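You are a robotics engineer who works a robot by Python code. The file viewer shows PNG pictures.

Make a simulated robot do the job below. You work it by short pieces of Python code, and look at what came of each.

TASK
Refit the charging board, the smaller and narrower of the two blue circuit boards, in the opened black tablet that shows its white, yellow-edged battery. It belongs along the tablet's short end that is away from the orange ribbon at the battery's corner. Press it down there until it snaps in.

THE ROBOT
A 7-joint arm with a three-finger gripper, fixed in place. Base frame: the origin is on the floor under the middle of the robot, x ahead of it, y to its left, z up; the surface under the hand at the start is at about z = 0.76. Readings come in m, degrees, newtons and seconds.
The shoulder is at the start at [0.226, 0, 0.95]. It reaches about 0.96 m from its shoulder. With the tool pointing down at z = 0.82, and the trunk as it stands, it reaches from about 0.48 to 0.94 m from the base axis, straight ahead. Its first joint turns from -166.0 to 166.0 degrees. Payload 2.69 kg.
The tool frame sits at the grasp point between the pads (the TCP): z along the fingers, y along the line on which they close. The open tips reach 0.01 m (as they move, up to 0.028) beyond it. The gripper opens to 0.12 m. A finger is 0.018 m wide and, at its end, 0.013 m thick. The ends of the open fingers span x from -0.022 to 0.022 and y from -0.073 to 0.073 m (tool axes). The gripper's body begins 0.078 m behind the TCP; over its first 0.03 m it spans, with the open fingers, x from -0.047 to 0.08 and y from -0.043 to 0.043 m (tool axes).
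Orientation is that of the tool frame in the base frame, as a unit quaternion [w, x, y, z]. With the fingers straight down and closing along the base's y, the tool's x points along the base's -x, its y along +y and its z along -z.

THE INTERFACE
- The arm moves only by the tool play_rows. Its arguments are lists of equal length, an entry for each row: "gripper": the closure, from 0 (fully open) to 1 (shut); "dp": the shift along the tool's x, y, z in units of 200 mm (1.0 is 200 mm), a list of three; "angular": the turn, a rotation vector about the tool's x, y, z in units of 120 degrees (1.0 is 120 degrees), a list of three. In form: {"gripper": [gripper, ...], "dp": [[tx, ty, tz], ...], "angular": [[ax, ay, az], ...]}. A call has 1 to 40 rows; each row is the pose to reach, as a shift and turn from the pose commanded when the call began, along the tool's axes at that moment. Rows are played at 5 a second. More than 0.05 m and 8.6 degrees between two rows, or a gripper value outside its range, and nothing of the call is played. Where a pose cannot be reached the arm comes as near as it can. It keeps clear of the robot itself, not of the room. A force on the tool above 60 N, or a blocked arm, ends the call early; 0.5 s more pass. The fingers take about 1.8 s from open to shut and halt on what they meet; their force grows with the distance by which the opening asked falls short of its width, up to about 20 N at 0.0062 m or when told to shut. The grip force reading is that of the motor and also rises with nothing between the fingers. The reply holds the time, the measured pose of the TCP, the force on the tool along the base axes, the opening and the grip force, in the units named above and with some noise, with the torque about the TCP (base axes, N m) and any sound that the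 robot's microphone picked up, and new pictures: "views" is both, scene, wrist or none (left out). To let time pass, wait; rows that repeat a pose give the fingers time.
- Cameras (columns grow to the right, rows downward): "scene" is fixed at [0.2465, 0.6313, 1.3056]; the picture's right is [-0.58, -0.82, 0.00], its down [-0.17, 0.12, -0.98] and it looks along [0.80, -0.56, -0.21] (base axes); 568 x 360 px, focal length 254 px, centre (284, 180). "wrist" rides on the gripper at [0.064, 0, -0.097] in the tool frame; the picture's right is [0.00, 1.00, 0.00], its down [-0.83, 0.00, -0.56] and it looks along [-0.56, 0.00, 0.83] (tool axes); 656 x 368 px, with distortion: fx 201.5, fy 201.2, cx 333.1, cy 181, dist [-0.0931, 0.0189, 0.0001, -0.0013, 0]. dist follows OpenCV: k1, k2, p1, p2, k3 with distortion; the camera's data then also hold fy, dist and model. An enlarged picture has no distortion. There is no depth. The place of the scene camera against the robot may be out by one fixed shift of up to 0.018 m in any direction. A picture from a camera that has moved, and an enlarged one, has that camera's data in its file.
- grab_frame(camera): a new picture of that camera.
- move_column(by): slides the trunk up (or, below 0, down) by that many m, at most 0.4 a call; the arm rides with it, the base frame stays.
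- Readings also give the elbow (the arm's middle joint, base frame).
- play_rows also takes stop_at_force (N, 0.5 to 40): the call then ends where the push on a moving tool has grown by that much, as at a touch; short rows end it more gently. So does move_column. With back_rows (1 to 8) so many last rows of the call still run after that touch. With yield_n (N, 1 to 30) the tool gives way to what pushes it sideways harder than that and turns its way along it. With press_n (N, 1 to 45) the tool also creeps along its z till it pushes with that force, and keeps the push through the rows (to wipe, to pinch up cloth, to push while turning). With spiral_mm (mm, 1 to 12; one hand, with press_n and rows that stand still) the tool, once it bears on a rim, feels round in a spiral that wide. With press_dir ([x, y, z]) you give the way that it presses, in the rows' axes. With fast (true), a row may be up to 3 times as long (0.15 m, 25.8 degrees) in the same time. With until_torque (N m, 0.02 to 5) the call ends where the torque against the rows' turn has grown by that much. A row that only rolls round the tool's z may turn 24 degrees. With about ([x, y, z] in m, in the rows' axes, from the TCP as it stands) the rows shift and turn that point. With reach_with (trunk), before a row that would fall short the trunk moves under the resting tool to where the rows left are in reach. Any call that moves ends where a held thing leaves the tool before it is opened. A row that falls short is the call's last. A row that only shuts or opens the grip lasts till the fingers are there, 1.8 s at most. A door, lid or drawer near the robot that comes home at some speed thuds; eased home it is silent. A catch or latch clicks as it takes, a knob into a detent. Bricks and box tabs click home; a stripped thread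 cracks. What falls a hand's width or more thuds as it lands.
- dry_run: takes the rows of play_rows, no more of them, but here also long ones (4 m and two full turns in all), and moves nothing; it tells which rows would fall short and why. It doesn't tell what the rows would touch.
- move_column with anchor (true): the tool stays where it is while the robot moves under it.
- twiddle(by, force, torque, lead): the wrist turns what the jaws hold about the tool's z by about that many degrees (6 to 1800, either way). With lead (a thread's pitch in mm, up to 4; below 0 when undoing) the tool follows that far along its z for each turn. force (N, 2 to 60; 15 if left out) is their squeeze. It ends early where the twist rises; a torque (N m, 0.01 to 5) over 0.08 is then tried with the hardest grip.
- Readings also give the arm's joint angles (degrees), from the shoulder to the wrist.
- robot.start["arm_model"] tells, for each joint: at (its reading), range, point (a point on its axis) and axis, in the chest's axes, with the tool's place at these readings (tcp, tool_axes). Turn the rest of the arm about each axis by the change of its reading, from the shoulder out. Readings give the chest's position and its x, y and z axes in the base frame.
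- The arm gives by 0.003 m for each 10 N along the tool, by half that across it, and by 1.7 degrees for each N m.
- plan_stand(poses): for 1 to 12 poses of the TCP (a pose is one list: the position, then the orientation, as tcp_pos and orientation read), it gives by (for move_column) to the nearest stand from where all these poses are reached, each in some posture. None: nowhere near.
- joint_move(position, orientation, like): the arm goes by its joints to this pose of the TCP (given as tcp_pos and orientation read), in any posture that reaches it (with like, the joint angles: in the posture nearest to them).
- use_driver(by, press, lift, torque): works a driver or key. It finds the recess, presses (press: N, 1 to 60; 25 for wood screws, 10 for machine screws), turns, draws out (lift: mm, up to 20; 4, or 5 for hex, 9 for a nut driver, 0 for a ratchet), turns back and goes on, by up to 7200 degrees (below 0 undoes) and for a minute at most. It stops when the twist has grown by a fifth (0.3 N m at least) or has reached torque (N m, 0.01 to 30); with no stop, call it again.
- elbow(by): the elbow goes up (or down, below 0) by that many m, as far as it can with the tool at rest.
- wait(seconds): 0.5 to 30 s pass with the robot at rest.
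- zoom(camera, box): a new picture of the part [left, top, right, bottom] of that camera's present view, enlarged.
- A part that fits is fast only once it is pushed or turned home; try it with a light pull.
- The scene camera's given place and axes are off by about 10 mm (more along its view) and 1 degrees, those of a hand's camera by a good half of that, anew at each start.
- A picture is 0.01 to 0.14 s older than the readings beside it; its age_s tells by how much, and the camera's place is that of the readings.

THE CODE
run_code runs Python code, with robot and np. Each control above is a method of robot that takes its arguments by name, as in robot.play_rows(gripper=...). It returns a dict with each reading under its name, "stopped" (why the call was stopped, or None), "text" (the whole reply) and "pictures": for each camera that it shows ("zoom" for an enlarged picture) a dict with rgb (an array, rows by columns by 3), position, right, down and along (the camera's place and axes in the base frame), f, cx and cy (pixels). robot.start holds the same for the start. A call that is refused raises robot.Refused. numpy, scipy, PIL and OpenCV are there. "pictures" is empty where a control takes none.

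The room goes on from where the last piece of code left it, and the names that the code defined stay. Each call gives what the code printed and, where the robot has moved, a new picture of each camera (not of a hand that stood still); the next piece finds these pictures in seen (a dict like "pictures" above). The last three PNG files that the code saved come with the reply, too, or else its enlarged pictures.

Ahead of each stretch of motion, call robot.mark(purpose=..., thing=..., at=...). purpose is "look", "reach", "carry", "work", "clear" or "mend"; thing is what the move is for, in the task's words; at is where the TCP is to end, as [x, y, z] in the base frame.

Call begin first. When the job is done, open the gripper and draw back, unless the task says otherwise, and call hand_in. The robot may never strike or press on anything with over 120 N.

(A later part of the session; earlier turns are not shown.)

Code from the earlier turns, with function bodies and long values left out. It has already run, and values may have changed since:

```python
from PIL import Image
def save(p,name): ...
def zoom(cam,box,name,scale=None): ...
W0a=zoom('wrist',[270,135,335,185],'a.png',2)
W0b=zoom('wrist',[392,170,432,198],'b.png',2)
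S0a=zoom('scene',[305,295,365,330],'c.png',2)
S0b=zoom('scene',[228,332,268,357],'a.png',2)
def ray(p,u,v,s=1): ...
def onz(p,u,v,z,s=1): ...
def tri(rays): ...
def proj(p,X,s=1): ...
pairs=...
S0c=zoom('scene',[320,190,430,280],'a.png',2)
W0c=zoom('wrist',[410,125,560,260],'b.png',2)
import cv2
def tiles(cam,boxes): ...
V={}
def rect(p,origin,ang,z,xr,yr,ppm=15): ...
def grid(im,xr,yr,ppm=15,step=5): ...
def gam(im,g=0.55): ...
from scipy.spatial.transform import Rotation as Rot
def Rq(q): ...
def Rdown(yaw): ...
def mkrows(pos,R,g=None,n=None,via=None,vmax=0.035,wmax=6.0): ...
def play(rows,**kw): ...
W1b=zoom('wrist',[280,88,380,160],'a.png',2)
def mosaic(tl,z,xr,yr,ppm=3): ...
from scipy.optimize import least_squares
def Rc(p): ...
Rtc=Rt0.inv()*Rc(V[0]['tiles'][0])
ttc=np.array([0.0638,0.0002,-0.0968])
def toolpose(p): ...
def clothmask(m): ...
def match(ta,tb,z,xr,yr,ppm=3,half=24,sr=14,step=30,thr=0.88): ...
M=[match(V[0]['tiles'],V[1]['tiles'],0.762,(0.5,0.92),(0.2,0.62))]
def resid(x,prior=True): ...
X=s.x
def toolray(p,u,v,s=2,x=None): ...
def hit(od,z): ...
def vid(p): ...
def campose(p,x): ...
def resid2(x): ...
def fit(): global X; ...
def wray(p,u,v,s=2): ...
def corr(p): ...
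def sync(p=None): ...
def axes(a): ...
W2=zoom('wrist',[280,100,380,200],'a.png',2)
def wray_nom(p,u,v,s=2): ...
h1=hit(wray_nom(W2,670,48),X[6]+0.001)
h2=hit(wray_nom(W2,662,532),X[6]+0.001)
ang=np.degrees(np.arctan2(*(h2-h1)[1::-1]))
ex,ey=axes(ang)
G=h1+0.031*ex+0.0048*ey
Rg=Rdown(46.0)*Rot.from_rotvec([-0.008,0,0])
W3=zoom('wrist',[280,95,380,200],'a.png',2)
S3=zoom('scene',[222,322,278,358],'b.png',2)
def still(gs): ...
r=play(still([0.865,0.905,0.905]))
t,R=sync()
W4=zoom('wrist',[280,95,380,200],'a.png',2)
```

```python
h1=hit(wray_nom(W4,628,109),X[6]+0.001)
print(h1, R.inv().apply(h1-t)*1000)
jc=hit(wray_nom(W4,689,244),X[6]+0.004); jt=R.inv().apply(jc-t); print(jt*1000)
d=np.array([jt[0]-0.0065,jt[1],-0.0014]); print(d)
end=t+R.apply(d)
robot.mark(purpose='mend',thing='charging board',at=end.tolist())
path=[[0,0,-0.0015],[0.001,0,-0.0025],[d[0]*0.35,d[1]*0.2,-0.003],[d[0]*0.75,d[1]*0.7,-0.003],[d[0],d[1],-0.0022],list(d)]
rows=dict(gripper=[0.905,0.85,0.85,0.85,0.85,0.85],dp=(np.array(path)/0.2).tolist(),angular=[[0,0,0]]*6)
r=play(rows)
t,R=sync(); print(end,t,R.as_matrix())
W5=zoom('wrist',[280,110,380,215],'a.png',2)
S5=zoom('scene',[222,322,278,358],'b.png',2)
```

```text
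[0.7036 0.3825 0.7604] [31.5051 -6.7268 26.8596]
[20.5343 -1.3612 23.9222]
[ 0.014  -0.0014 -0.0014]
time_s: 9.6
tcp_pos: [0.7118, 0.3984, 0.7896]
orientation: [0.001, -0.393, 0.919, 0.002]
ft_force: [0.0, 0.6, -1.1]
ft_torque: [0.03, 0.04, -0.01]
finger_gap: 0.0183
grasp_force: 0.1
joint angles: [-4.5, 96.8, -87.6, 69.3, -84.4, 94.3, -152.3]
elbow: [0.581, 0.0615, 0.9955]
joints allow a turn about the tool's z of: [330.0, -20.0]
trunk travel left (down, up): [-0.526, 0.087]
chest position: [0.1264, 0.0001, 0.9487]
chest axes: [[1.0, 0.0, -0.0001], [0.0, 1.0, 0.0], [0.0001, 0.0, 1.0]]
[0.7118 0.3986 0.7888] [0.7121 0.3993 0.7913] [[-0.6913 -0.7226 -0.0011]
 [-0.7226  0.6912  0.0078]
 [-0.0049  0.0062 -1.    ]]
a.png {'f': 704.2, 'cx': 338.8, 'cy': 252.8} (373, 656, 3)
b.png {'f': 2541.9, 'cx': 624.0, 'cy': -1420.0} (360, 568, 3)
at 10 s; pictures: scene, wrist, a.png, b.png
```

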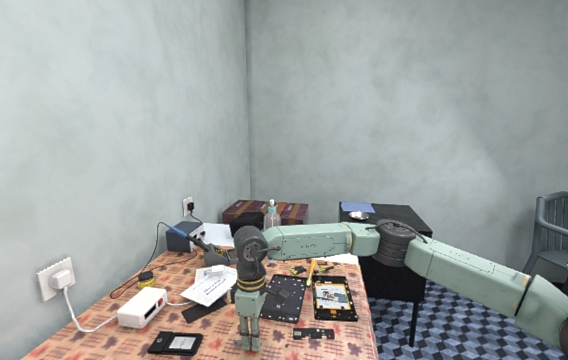

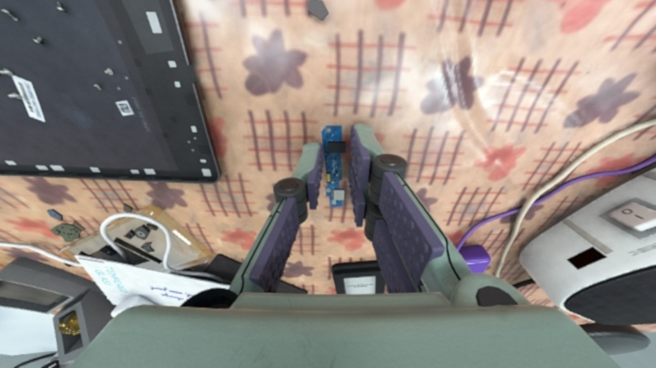

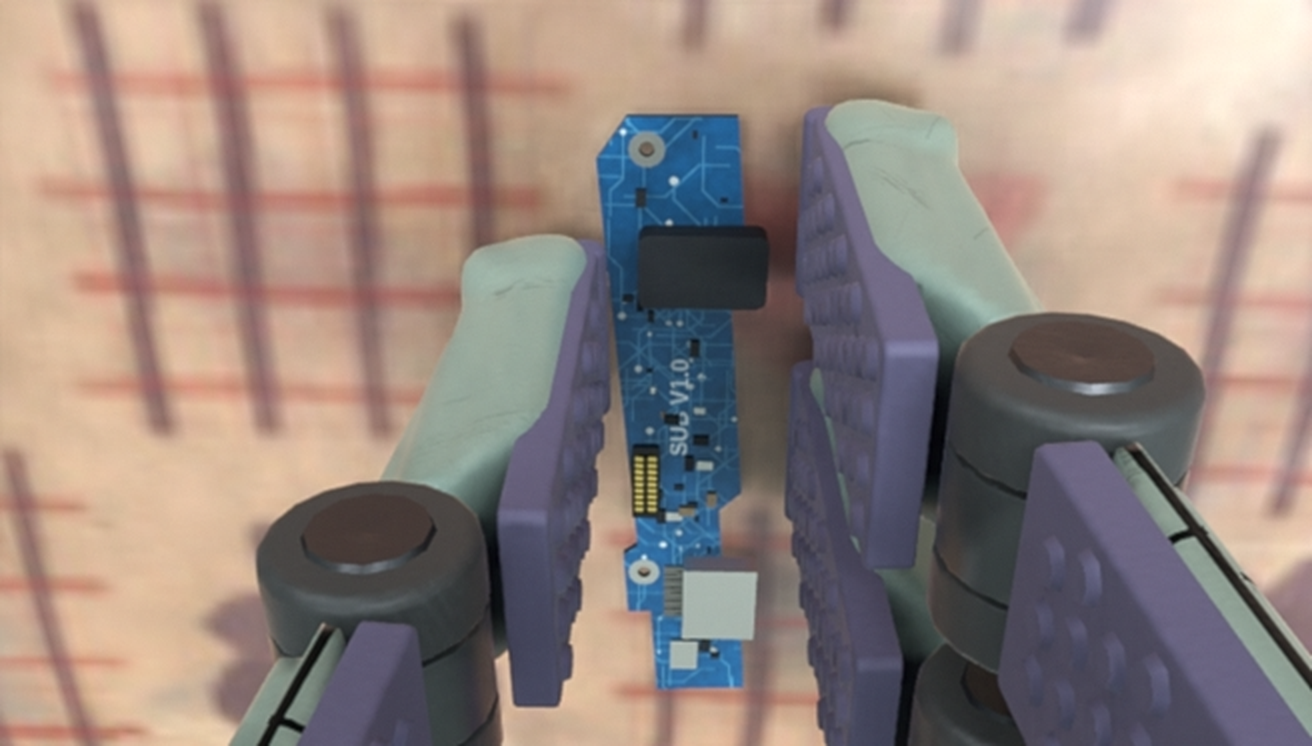

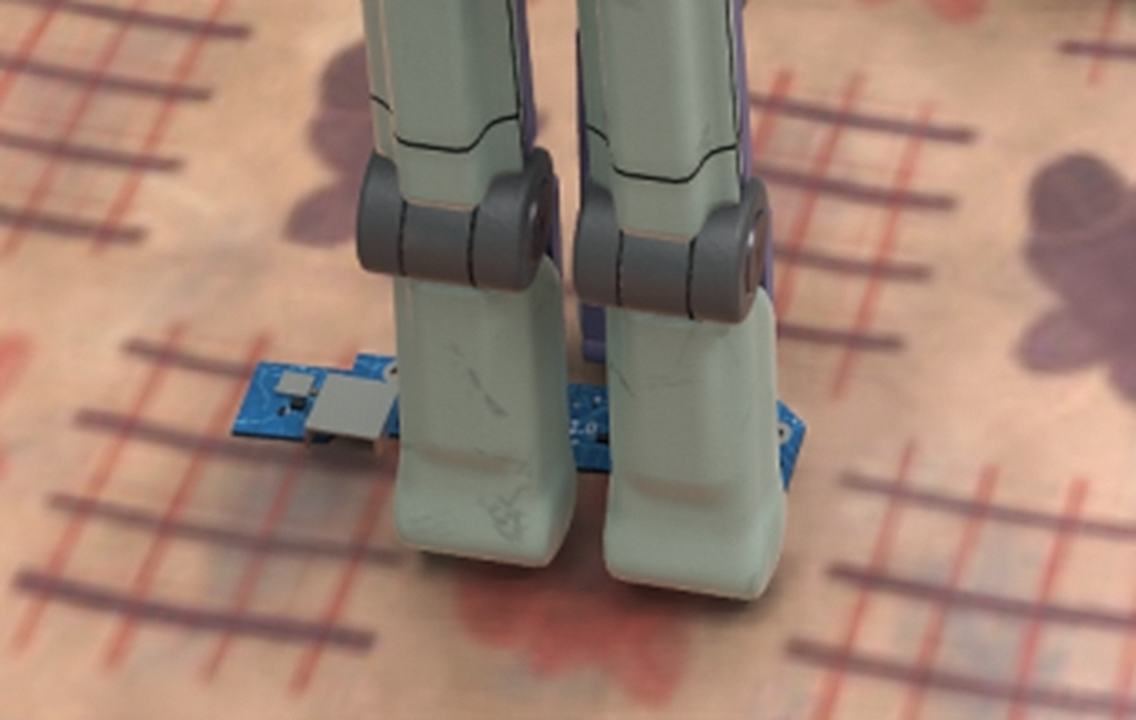

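```python
REF={k:[corr(p) for p in V[k]['tiles']] for k in V}; ZT=X[6]
Rtc2=Rot.from_rotvec(X[3:6])*Rtc; ttc2=ttc+X[:3]
def setpose(p,t,R):
    m=(R*Rtc2).as_matrix(); q=dict(p); q.update(position=t+R.apply(ttc2),right=m[:,0],down=m[:,1],along=m[:,2]); return q
def locate(tl,refs=(2,1),span=0.16,step=24,verbose=True):
    t0,R0=toolpose(tl[0]); t,R=t0,R0
    for it in range(2):
        cur=[setpose(p,t,R) for p in tl]; Pw=[];D=[]
        for k in refs:
            try: m=match(REF[k],cur,ZT,(t[0]-span,t[0]+span),(t[1]-span,t[1]+span),step=step)
            except Exception as e: continue
            Pw.append(m['raw'][:,0]);D.append(m['db'])
        Pw=np.vstack(Pw);D=np.vstack(D)
        def f(e):
            tt=t0+e[:3];RR=Rot.from_rotvec(e[3:])*R0; o=tt+RR.apply(ttc2); d=(RR*Rtc2).apply(D)
            Q=o+d*((ZT-o[2])/d[:,2])[:,None]
            return np.r_[((Q-Pw)[:,:2]/0.0001).ravel(),e[:3]/0.002,e[3:]/0.003]
        s=least_squares(f,np.zeros(6),loss='soft_l1',x_scale=0.001); t=t0+s.x[:3]; R=Rot.from_rotvec(s.x[3:])*R0
    if verbose: print('n',len(Pw),'rms mm',np.std(s.fun[:-6])*0.1,'corr',s.x*1000,'sd',np.sqrt(np.diag(np.linalg.inv(s.jac.T@s.jac)))*1000,'\n t',t*1000,'tilt',R.as_matrix()[2,:2],'yaw',np.degrees(np.arctan2(-R.as_matrix()[1,0],-R.as_matrix()[0,0])))
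    return t,R
lb=[(x,y,x+140,y+80) for x in (130,260,390) for y in (0,70,140)]
T5=tiles('wrist',lb)
t3,R3=locate([W3],step=10,span=0.08); t4,R4=locate([W4],step=10,span=0.08); locate([W5],step=10,span=0.08); t5,R5=locate(T5)
for p,tt,RR,a,b in[(W3,t3,R3,(663,107),(653,581)),(W5,t5,R5,(646,149),(644,571))]:
    q=setpose(p,tt,RR); a=onz(q,*a,ZT+0.001,2); b=onz(q,*b,ZT+0.001,2); print(a,b,np.linalg.norm(a-b))
```

```text
n 180 rms mm 0.02848540168391561 corr [-0.0833  0.3902  1.0331 -1.3275  2.0707  0.1534] sd [0.0353 0.0602 0.0778 1.8645 0.9649 0.5008] 
 t [720.4036 410.1409 788.4864] tilt [-0.0016  0.0045] yaw 46.3400038245939
n 219 rms mm 0.03399535934053643 corr [-0.1495  0.3667  1.0835 -1.3657  1.2434  0.5639] sd [0.0298 0.0525 0.0613 1.6029 0.7767 0.4343] 
 t [720.3216 410.1047 788.5234] tilt [-0.0019  0.004 ] yaw 46.358149675508415
n 153 rms mm 0.026473325601963457 corr [-0.3531 -0.3617 -1.2014 -1.4252  0.4346  0.59  ] sd [0.0517 0.0768 0.1996 2.1416 1.9104 0.6588] 
 t [711.7864 398.9575 790.1116] tilt [-0.0035  0.0055] yaw 46.302537928258
n 227 rms mm 0.053598369637449565 corr [-0.374  -0.3815 -1.301  -1.7919  0.174   2.032 ] sd [0.012  0.0129 0.0167 0.2771 0.2351 0.0902] 
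 t [711.7655 398.9378 790.012 ] tilt [-0.0035  0.0051] yaw 46.38526158063743
[0.7013 0.385  0.7604] [0.7362 0.4197 0.7604] 0.04920061402484866
[0.7037 0.3829 0.7604] [0.7381 0.4179 0.7604] 0.049083274607636854
at 10 s; pictures: 112_zoom.png, 113_zoom.png, 114_zoom.png
```

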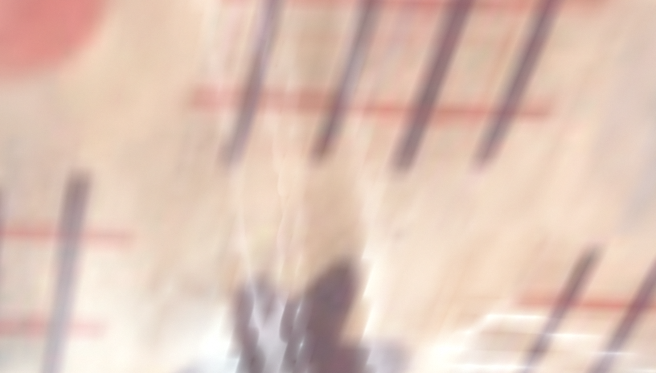

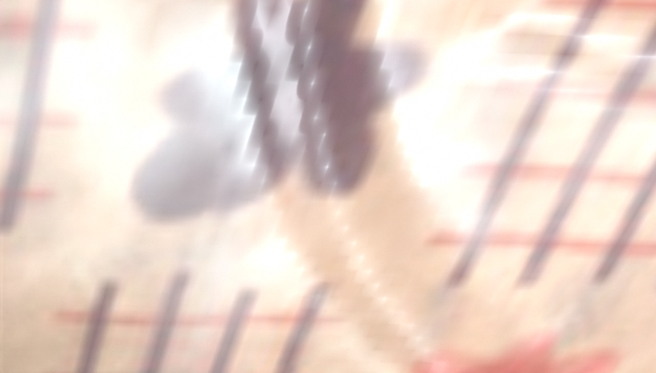

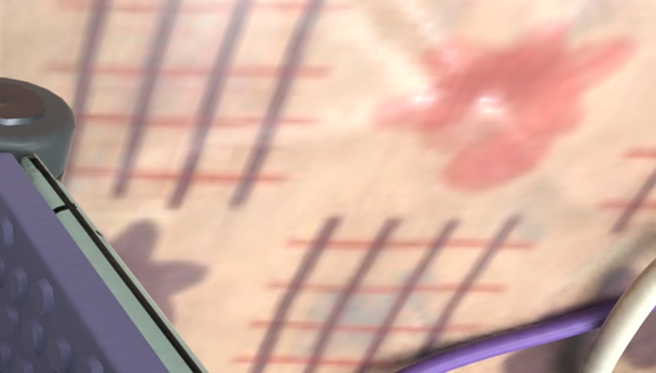

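```python
q=setpose(W5,t5,R5); jt=R5.inv().apply(onz(q,703,272,ZT+0.004,2)-t5); print(jt*1000)
robot.mark(purpose='reach',thing='charging board',at=[0.7118,0.3989,0.7893])
dz=0.0007/0.2
r=play(dict(gripper=[0.85,0.912,0.912],dp=[[0,0,dz]]*3,angular=[[0,0,0]]*3))
T6=tiles('wrist',lb); t6,R6=locate(T6)
W6=zoom('wrist',[280,110,380,215],'a.png',2)
W6b=zoom('wrist',[305,120,365,165],'b.png',2)
```

```text
[ 6.1552  0.0728 26.556 ]
time_s: 10.5
tcp_pos: [0.7118, 0.3984, 0.7901]
orientation: [0.001, -0.393, 0.919, 0.002]
ft_force: [0.9, -0.1, 2.0]
mean force: [0.15, 0.28, 1.45]
ft_torque: [-0.02, -0.02, 0.01]
finger_gap: 0.0102
grasp_force: 0.2
joint angles: [-4.5, 96.8, -87.6, 69.2, -84.4, 94.3, -152.3]
elbow: [0.581, 0.0615, 0.9955]
joints allow a turn about the tool's z of: [330.0, -20.0]
trunk travel left (down, up): [-0.526, 0.087]
chest position: [0.1263, 0.0, 0.9488]
chest axes: [[1.0, 0.0, 0.0002], [0.0, 1.0, 0.0001], [-0.0002, -0.0001, 1.0]]
n 244 rms mm 0.05453127441664815 corr [-0.319  -0.3201 -1.2628 -1.6575  0.0091  2.0562] sd [0.0117 0.0127 0.0169 0.2714 0.228  0.0895] 
 t [711.7433 398.8813 790.552 ] tilt [-0.0037  0.0049] yaw 46.3738891466922
a.png {'f': 704.2, 'cx': 338.8, 'cy': 252.8} (373, 656, 3)
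b.png {'f': 1643.9, 'cx': 311.8, 'cy': 503.7} (373, 656, 3)
at 11 s; pictures: scene, wrist, a.png, b.png
```

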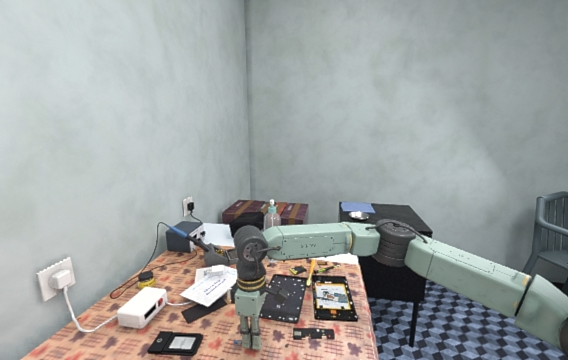

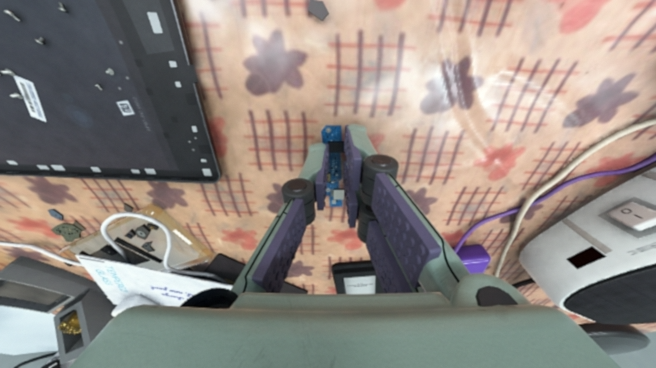

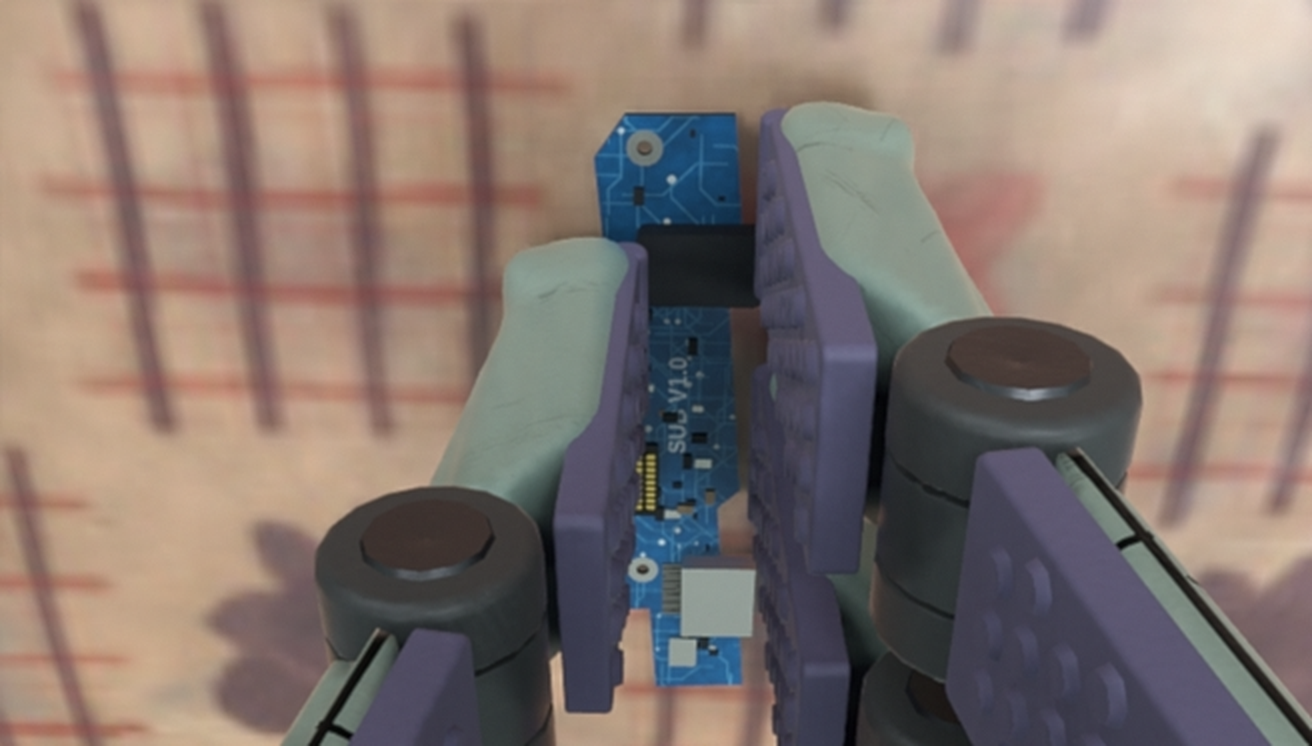

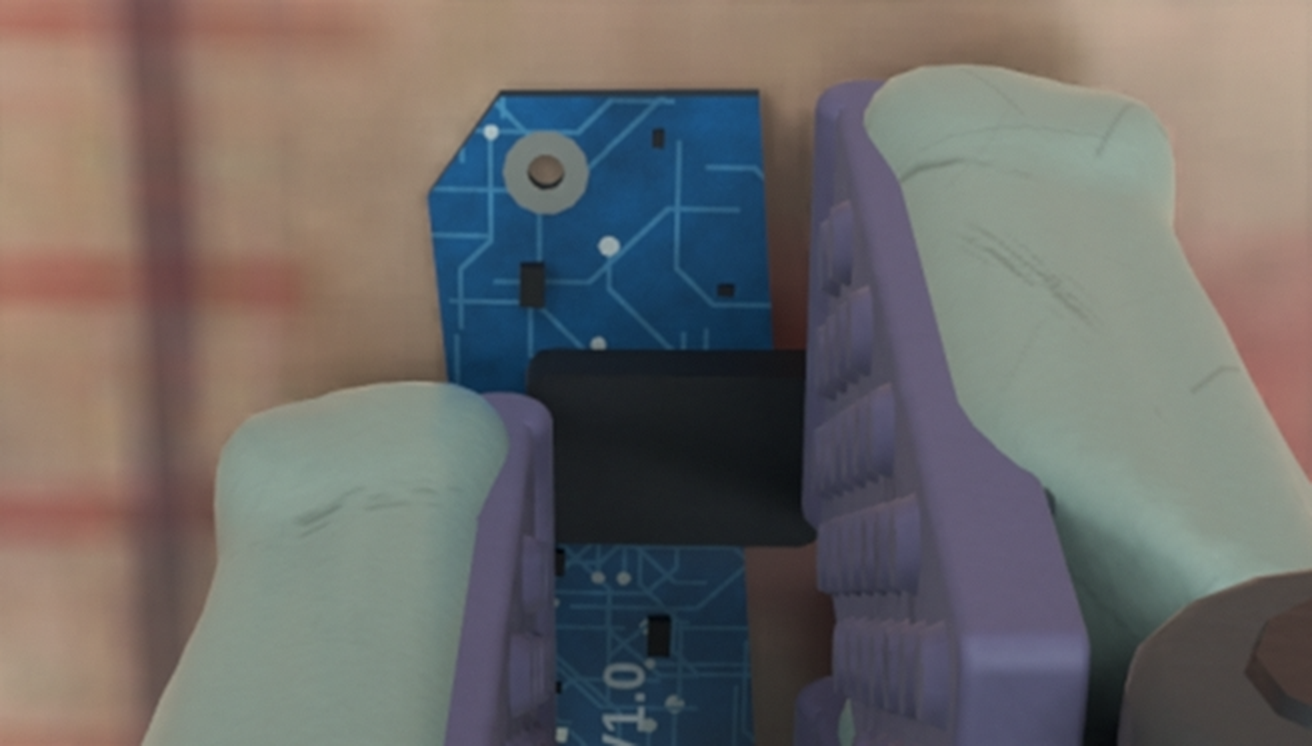

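```python
def hitx(od,x): o,d=od; return o+d*(x-o[0])/d[0]
def capc(p,guess,s=2):
    f=p['rgb'].astype(float); k=((f[...,0]>f[...,1]+5)&(f[...,0]<130)&(f[...,2]<f[...,0])).astype(np.uint8)
    k=cv2.morphologyEx(k,cv2.MORPH_OPEN,np.ones((3,3),np.uint8)); k=cv2.morphologyEx(k,cv2.MORPH_CLOSE,np.ones((5,5),np.uint8))
    n,lab,stt,c=cv2.connectedComponentsWithStats(k); l=lab[int(guess[1]/s),int(guess[0]/s)]; return c[l],stt[l]
for nm,p,g in [(120,W0c,(905,322)),(21.1,W2,(1130,445)),(21.1,W3,(1104,461)),(18.3,W5,(1083,357)),(10.6,W4,(1016,468)),(10.2,W6,(1019,360))]:
    c,s_=capc(p,g); print(nm,c*2,s_,hitx(toolray(p,*c,s=1),0.024)*1000,hitx(toolray(p,*g,s=2),0.024)*1000)
q3=setpose(W3,t3,R3)
hh1=onz(q3,663,107,ZT+0.001,2); hh2=onz(q3,653,581,ZT+0.001,2); ang=np.degrees(np.arctan2(*(hh2-hh1)[1::-1]))
xr=(-6,70);yr=(-6,15)
Image.fromarray(np.vstack([grid(gam(rect(p,hh1,ang,ZT+0.0042,xr,yr,18),0.7),xr,yr,18) for p in (corr(W0b),corr(W1b),q3)])).save('a.png')
S6=zoom('scene',[232,332,268,355],'b.png',2)
print(robot.play_rows.__doc__)
```

```text
120 [906.9261 317.4968] [ 412  144   81   32 1570] [ 24.      72.356  -41.4583] [ 24.      71.7464 -41.9553]
21.1 [1130.2936  437.9752] [ 506  201  122   41 2745] [ 24.      23.6277 -23.529 ] [ 24.      23.3822 -24.3337]
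21.1 [1108.321   453.4312] [ 499  210  114   36 2486] [ 24.      23.7036 -23.5503] [ 24.      23.1883 -24.468 ]
18.3 [1082.1329  347.9446] [ 480  156  122   38 2709] [ 24.      21.9305 -23.8877] [ 24.      21.697  -24.9803]
10.6 [1020.6395  460.5995] [ 450  213  118   35 2699] [ 24.      18.2657 -24.5281] [ 24.      17.7895 -25.4074]
10.2 [1027.9544  352.4203] [ 472  158   99   42 2370] [ 24.      18.5963 -24.4933] [ 24.      17.8627 -25.3933]
b.png {'f': 3978.7, 'cx': 816.2, 'cy': -2379.1} (360, 568, 3)
None
at 11 s; pictures: a.png, b.png
```

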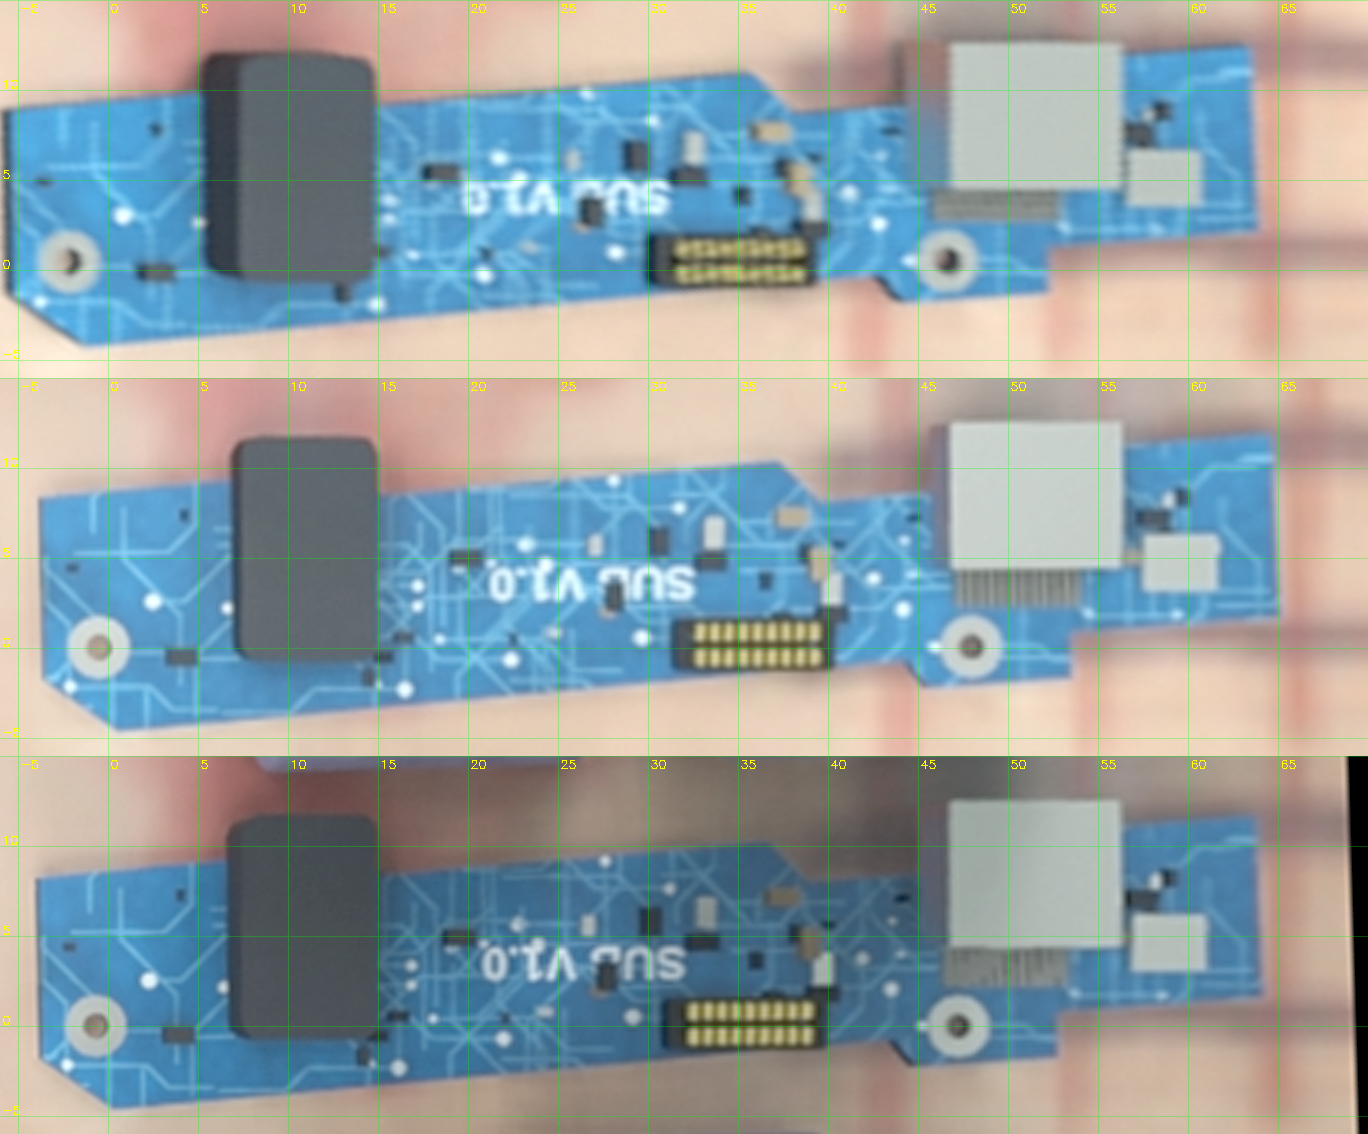

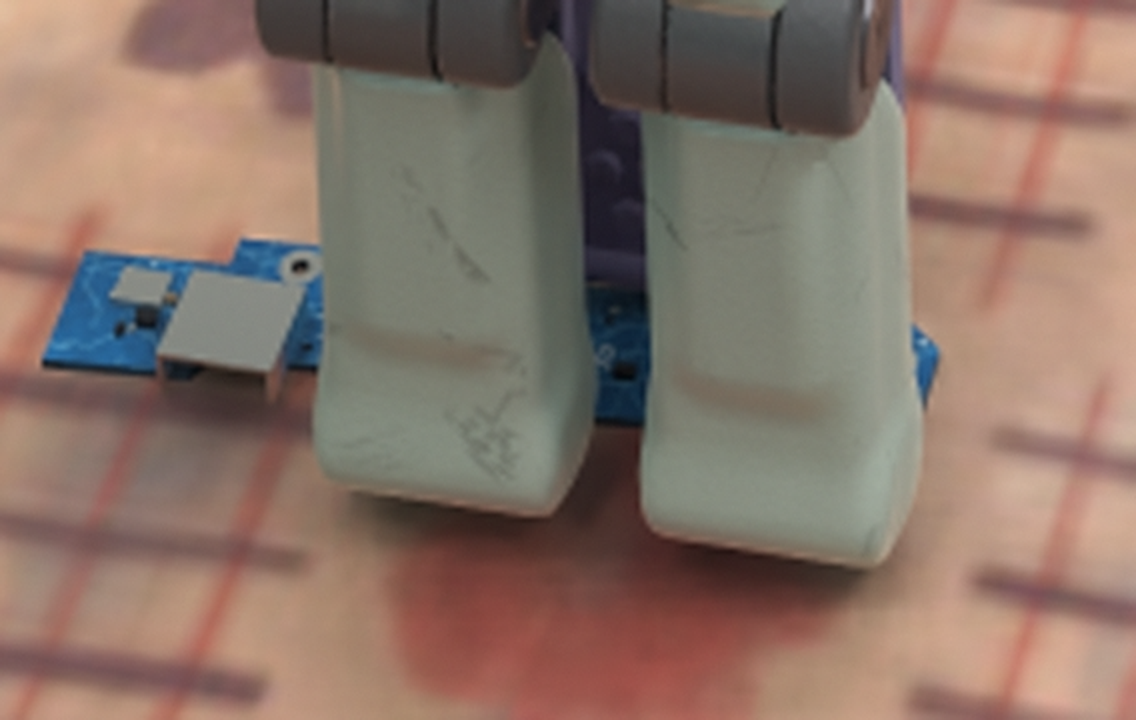

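```python
pts=[(S0a,s_,hit(wray(W0a,*w),ZT+0.002)) for w,s_ in pairs.values()]+[(S0b,(913,365),hh1),(S0b,(372,272),hh2)]
def sset(p,e):
    m=(Rot.from_rotvec(e[3:])*Rc(S0a)).as_matrix(); q=dict(p); q.update(position=S0a['position']+e[:3],right=m[:,0],down=m[:,1],along=m[:,2]); return q
def f(e): return np.r_[np.concatenate([(onz(sset(p,e),*uv,P[2],2)-P)[:2]/0.0004 for p,uv,P in pts]),e[:3]/0.015,e[3:]/0.02]
E=least_squares(f,np.zeros(6),x_scale=0.001).x; print(E,f(E))
ST=tiles('scene',[(x,y,x+95,y+60) for x in (150,220,290) for y in (300,)])
for it in range(2):
    cur=[sset(p,E) for p in ST]; Pw=[];D=[]
    for k in (0,1,2):
        m=match(REF[k],cur,ZT,(0.55,0.9),(0.05,0.55),step=20,thr=0.8); Pw.append(m['raw'][:,0]);D.append(m['db'])
    Pw=np.vstack(Pw);D=np.vstack(D)
    def f(e):
        o=S0a['position']+e[:3]; d=(Rot.from_rotvec(e[3:])*Rc(S0a)).apply(D); Q=o+d*((ZT-o[2])/d[:,2])[:,None]
        return np.r_[((Q-Pw)[:,:2]/0.0002).ravel(),e[:3]/0.015,e[3:]/0.02]
    s=least_squares(f,E,loss='soft_l1',x_scale=0.001);E=s.x; print(len(Pw),E,np.std(s.fun[:-6])*0.2)
print('holes',tri([ray(sset(S0b,E),913,365,2),ray(q3,663,107,2)]),tri([ray(sset(S0b,E),372,272,2),ray(q3,653,581,2)]),ZT)
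print('usb corner',tri([ray(sset(S0b,E),279,277,2),ray(q3,694,654,2)]),tri([ray(sset(S0b,E),243,357,2),ray(q3,769,654,2)]))
def tool_on_y(p,uv,t,R,y):
    o,d=ray(sset(p,E),*uv,2); o=R.inv().apply(o-t); d=R.inv().apply(d); P=o+d*(y-o[1])/d[1]; return P*1000,((t+R.apply(P))[2]-ZT)*1000
print(tool_on_y(S6,(615,288),t6,R6,-0.0051)); print(tool_on_y(S5,(595,361),t5,R5,-0.0091))
for uv in[(450,505),(780,558)]: print(tool_on_y(S6,uv,t6,R6,0.0051+0.012))
for uv in[(360,577),(570,609)]: print(tool_on_y(S3,uv,t3,R3,0.01055+0.012))
Image.fromarray(gam(S6['rgb'][90:230,250:370].astype(np.uint8),0.6)).resize((840,980),Image.BICUBIC).save('a.png')
Image.fromarray(gam(S0c['rgb'][130:260,290:400].astype(np.uint8),0.7)).resize((880,1040),Image.BICUBIC).save('b.png')
```

```text
[-0.005  -0.0034 -0.0181  0.0016  0.008   0.0206] [ 0.2544 -0.021  -0.1162  0.0214 -0.3969 -0.4158  0.2819 -0.0247 -0.0428
  0.1132 -0.2807  0.0842  0.4745  0.3703 -0.1653 -0.1216 -0.3358 -0.2239
 -1.2049  0.0777  0.4012  1.0314]
516 [-0.0125 -0.0054 -0.0193  0.0031 -0.      0.0252] 0.07235981698300921
520 [-0.0123 -0.0053 -0.0193  0.003   0.0001  0.025 ] 0.058091890109953
holes (array([0.7013, 0.385 , 0.7603]), [np.float64(9.993728577581384e-06), np.float64(9.993728577364917e-06)]) (array([0.7362, 0.4197, 0.7604]), [np.float64(1.9903905989250285e-05), np.float64(1.9903905988848392e-05)]) 0.7594355879922261
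usb corner (array([0.7378, 0.4279, 0.7634]), [np.float64(0.00036827915270124184), np.float64(0.0003682791527010845)]) (array([0.7321, 0.4337, 0.7631]), [np.float64(0.0003179919079076548), np.float64(0.0003179919079076144)])
(array([-5.4095, -5.1   , 26.7686]), np.float64(4.343209812029181))
(array([-7.0006, -9.1   , 26.943 ]), np.float64(3.611761253317747))
(array([-11.6913,  17.1   ,  25.9962]), np.float64(5.24819534149179))
(array([14.3468, 17.1   , 26.2043]), np.float64(4.943654632370564))
(array([-11.8741,  22.55  ,  27.0763]), np.float64(2.095168456680452))
(array([14.0369, 22.55  , 27.0006]), np.float64(2.1302260180789956))
at 11 s; pictures: a.png, b.png
```

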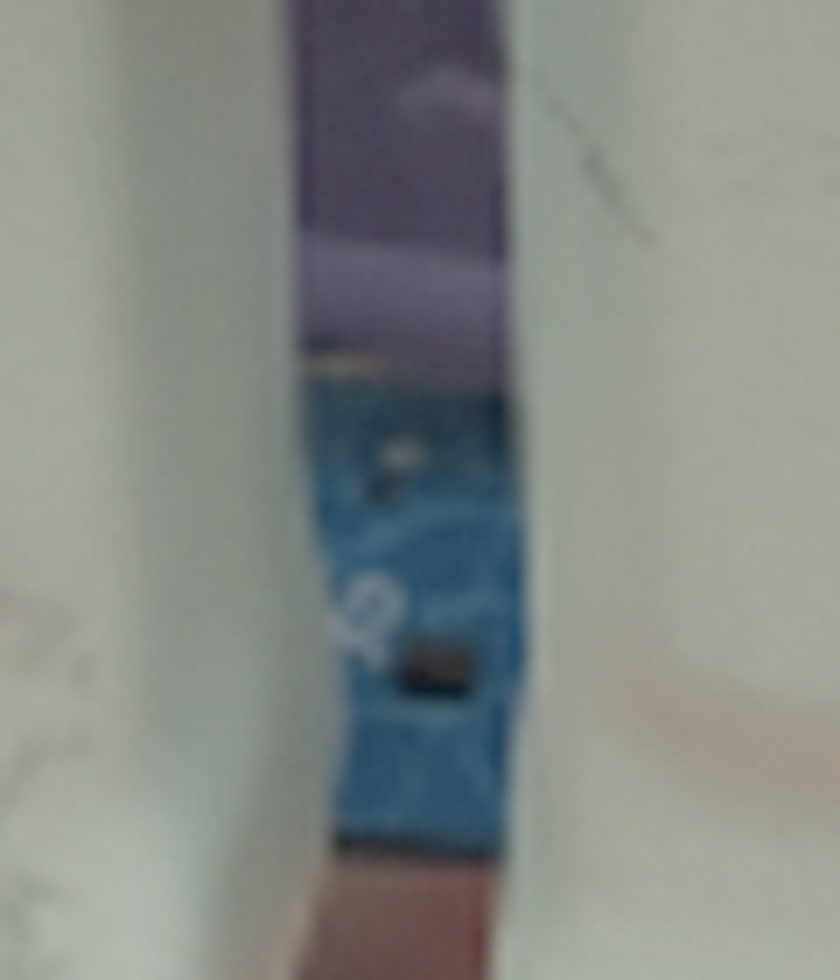

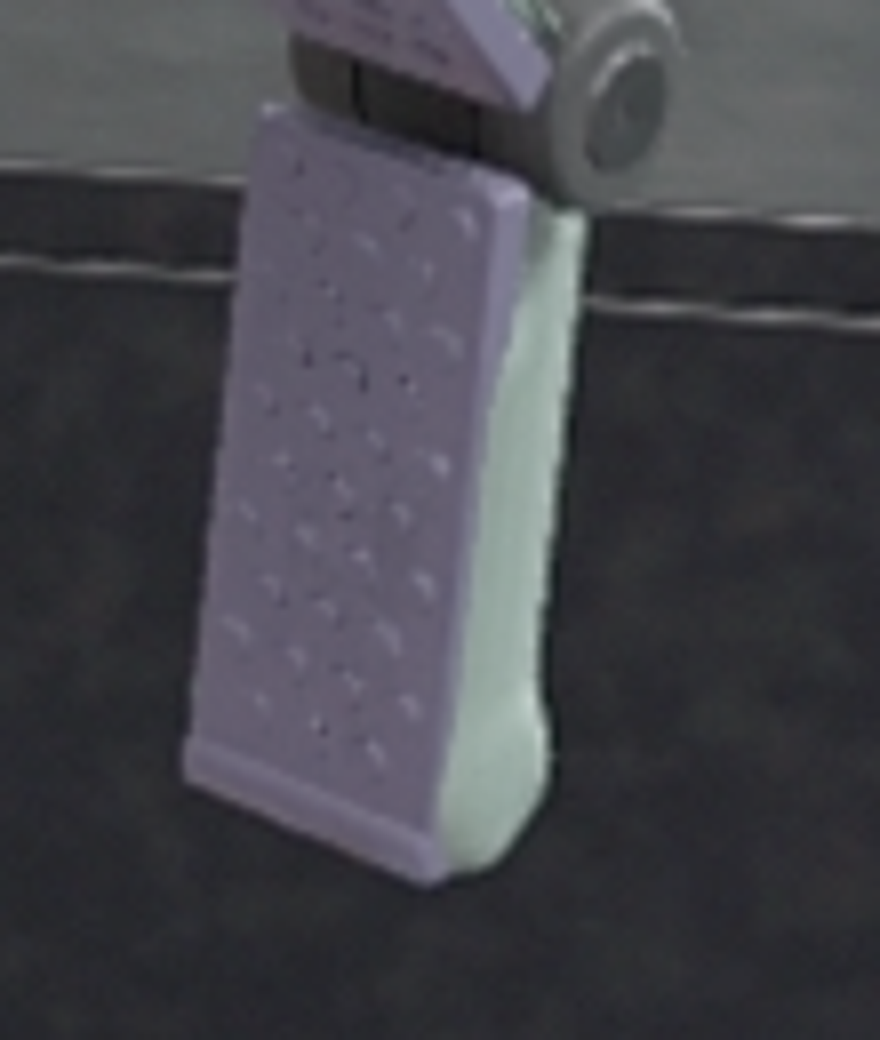

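```python
robot.mark(purpose='mend',thing='charging board',at=[0.7118,0.3989,0.788])
r=play(dict(gripper=[0.84,0.84,0.84],dp=[[0,0,0],[0,0,0.001/0.2],[0,0,0.0018/0.2]],angular=[[0,0,0]]*3))
T7=tiles('wrist',lb); t7,R7=locate(T7)
W7=zoom('wrist',[280,110,380,215],'a.png',2)
```

```text
time_s: 11.6
tcp_pos: [0.7121, 0.3995, 0.7885]
orientation: [0.001, -0.393, 0.919, 0.002]
ft_force: [-0.3, -0.1, 1.4]
ft_torque: [0.03, 0.01, 0.01]
finger_gap: 0.0195
grasp_force: 0.0
joint angles: [-4.4, 96.6, -87.7, 69.4, -84.5, 94.2, -152.2]
elbow: [0.5791, 0.0641, 0.9924]
joints allow a turn about the tool's z of: [330.0, -20.0]
trunk travel left (down, up): [-0.526, 0.087]
chest position: [0.1264, 0.0001, 0.9488]
chest axes: [[1.0, 0.0, 0.0], [0.0, 1.0, 0.0], [0.0, 0.0, 1.0]]
n 217 rms mm 0.049874549524335135 corr [ 0.2601 -0.068   1.2038  0.7281  1.3143  1.8155] sd [0.012  0.0129 0.0172 0.2843 0.2387 0.0914] 
 t [711.6405 398.7967 788.2585] tilt [-0.0036  0.0047] yaw 46.37624345504405
a.png {'f': 704.2, 'cx': 338.8, 'cy': 252.8} (373, 656, 3)
at 12 s; pictures: scene, wrist, a.png
```

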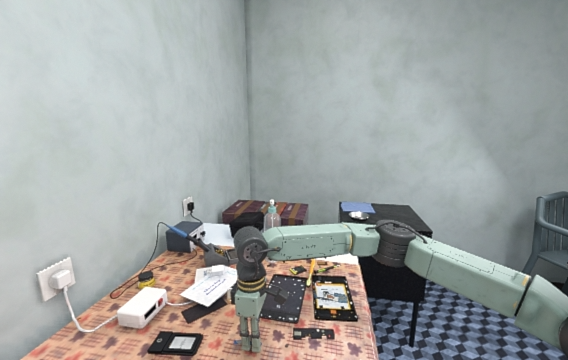

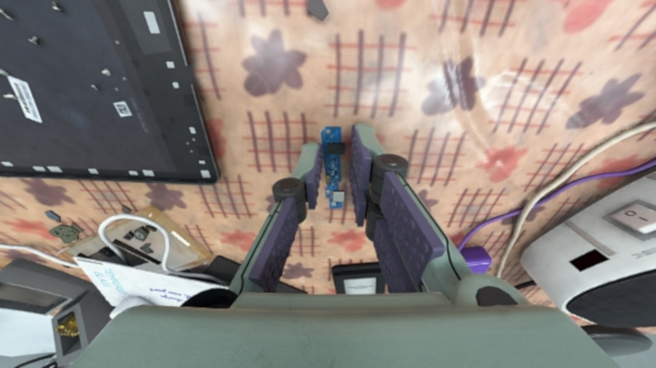

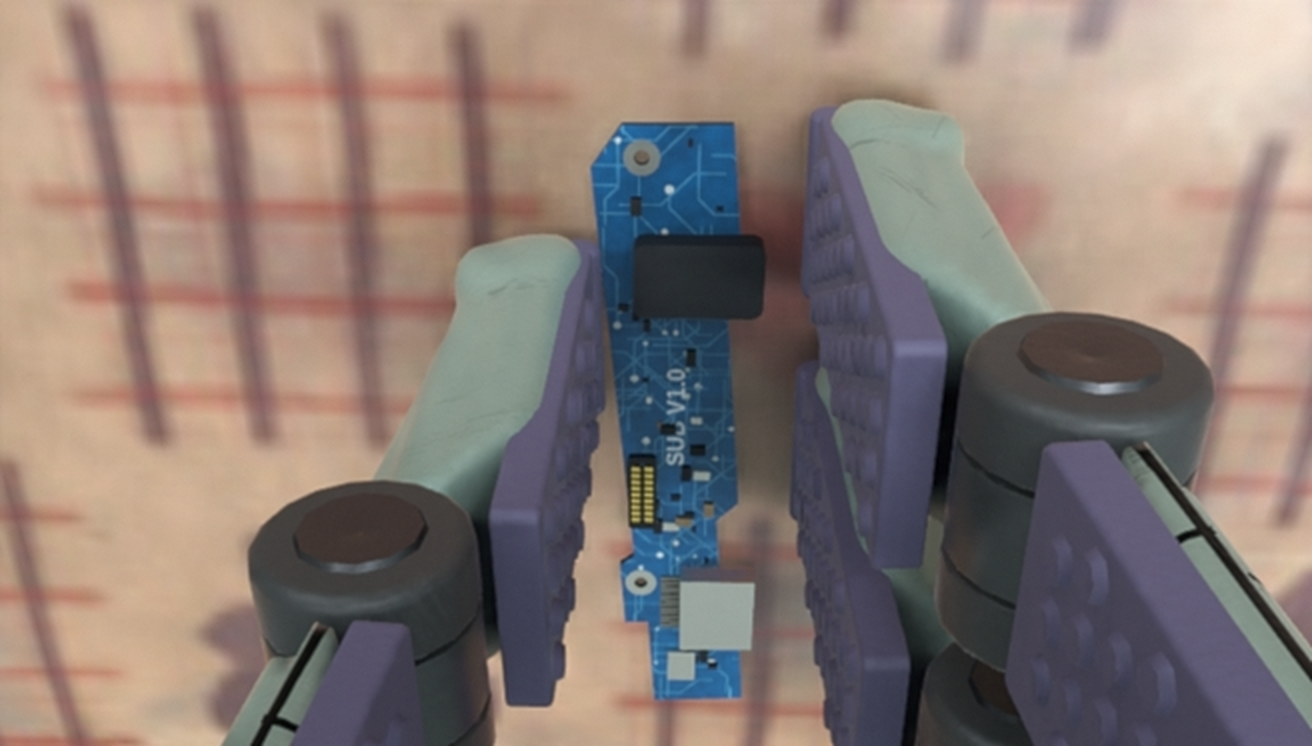

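```python
robot.mark(purpose='reach',thing='charging board',at=[0.7118,0.3989,0.788])
r=play(still([0.912,0.912]))
T8=tiles('wrist',lb); t8,R8=locate(T8)
W8=zoom('wrist',[280,110,380,215],'a.png',2)
W8b=zoom('wrist',[305,120,365,165],'b.png',2)
S8=zoom('scene',[232,332,268,355],'c.png',2)
```

```text
time_s: 13.0
tcp_pos: [0.7117, 0.3996, 0.7887]
orientation: [0.002, -0.393, 0.919, 0.001]
ft_force: [-0.1, 0.8, 2.0]
mean force: [0.08, 0.14, 2.05]
ft_torque: [-0.01, -0.01, -0.01]
finger_gap: 0.0131
grasp_force: 5.9
joint angles: [-4.4, 96.7, -87.8, 69.4, -84.5, 94.2, -152.1]
elbow: [0.5791, 0.0641, 0.9924]
joints allow a turn about the tool's z of: [330.0, -20.0]
trunk travel left (down, up): [-0.526, 0.087]
chest position: [0.1263, 0.0, 0.9488]
chest axes: [[1.0, 0.0, 0.0002], [0.0, 1.0, 0.0001], [-0.0002, -0.0001, 1.0]]
n 235 rms mm 0.04832846748278282 corr [ 0.2454 -0.0485  1.142   0.6517  1.3318  1.7648] sd [0.0115 0.0121 0.0164 0.2695 0.2303 0.0891] 
 t [711.2644 398.9134 788.4109] tilt [-0.0038  0.0029] yaw 46.37891046506723
a.png {'f': 704.2, 'cx': 338.8, 'cy': 252.8} (373, 656, 3)
b.png {'f': 1643.9, 'cx': 311.8, 'cy': 503.7} (373, 656, 3)
c.png {'f': 3978.7, 'cx': 816.2, 'cy': -2379.1} (360, 568, 3)
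at 13 s; pictures: scene, wrist, a.png, b.png, c.png
```

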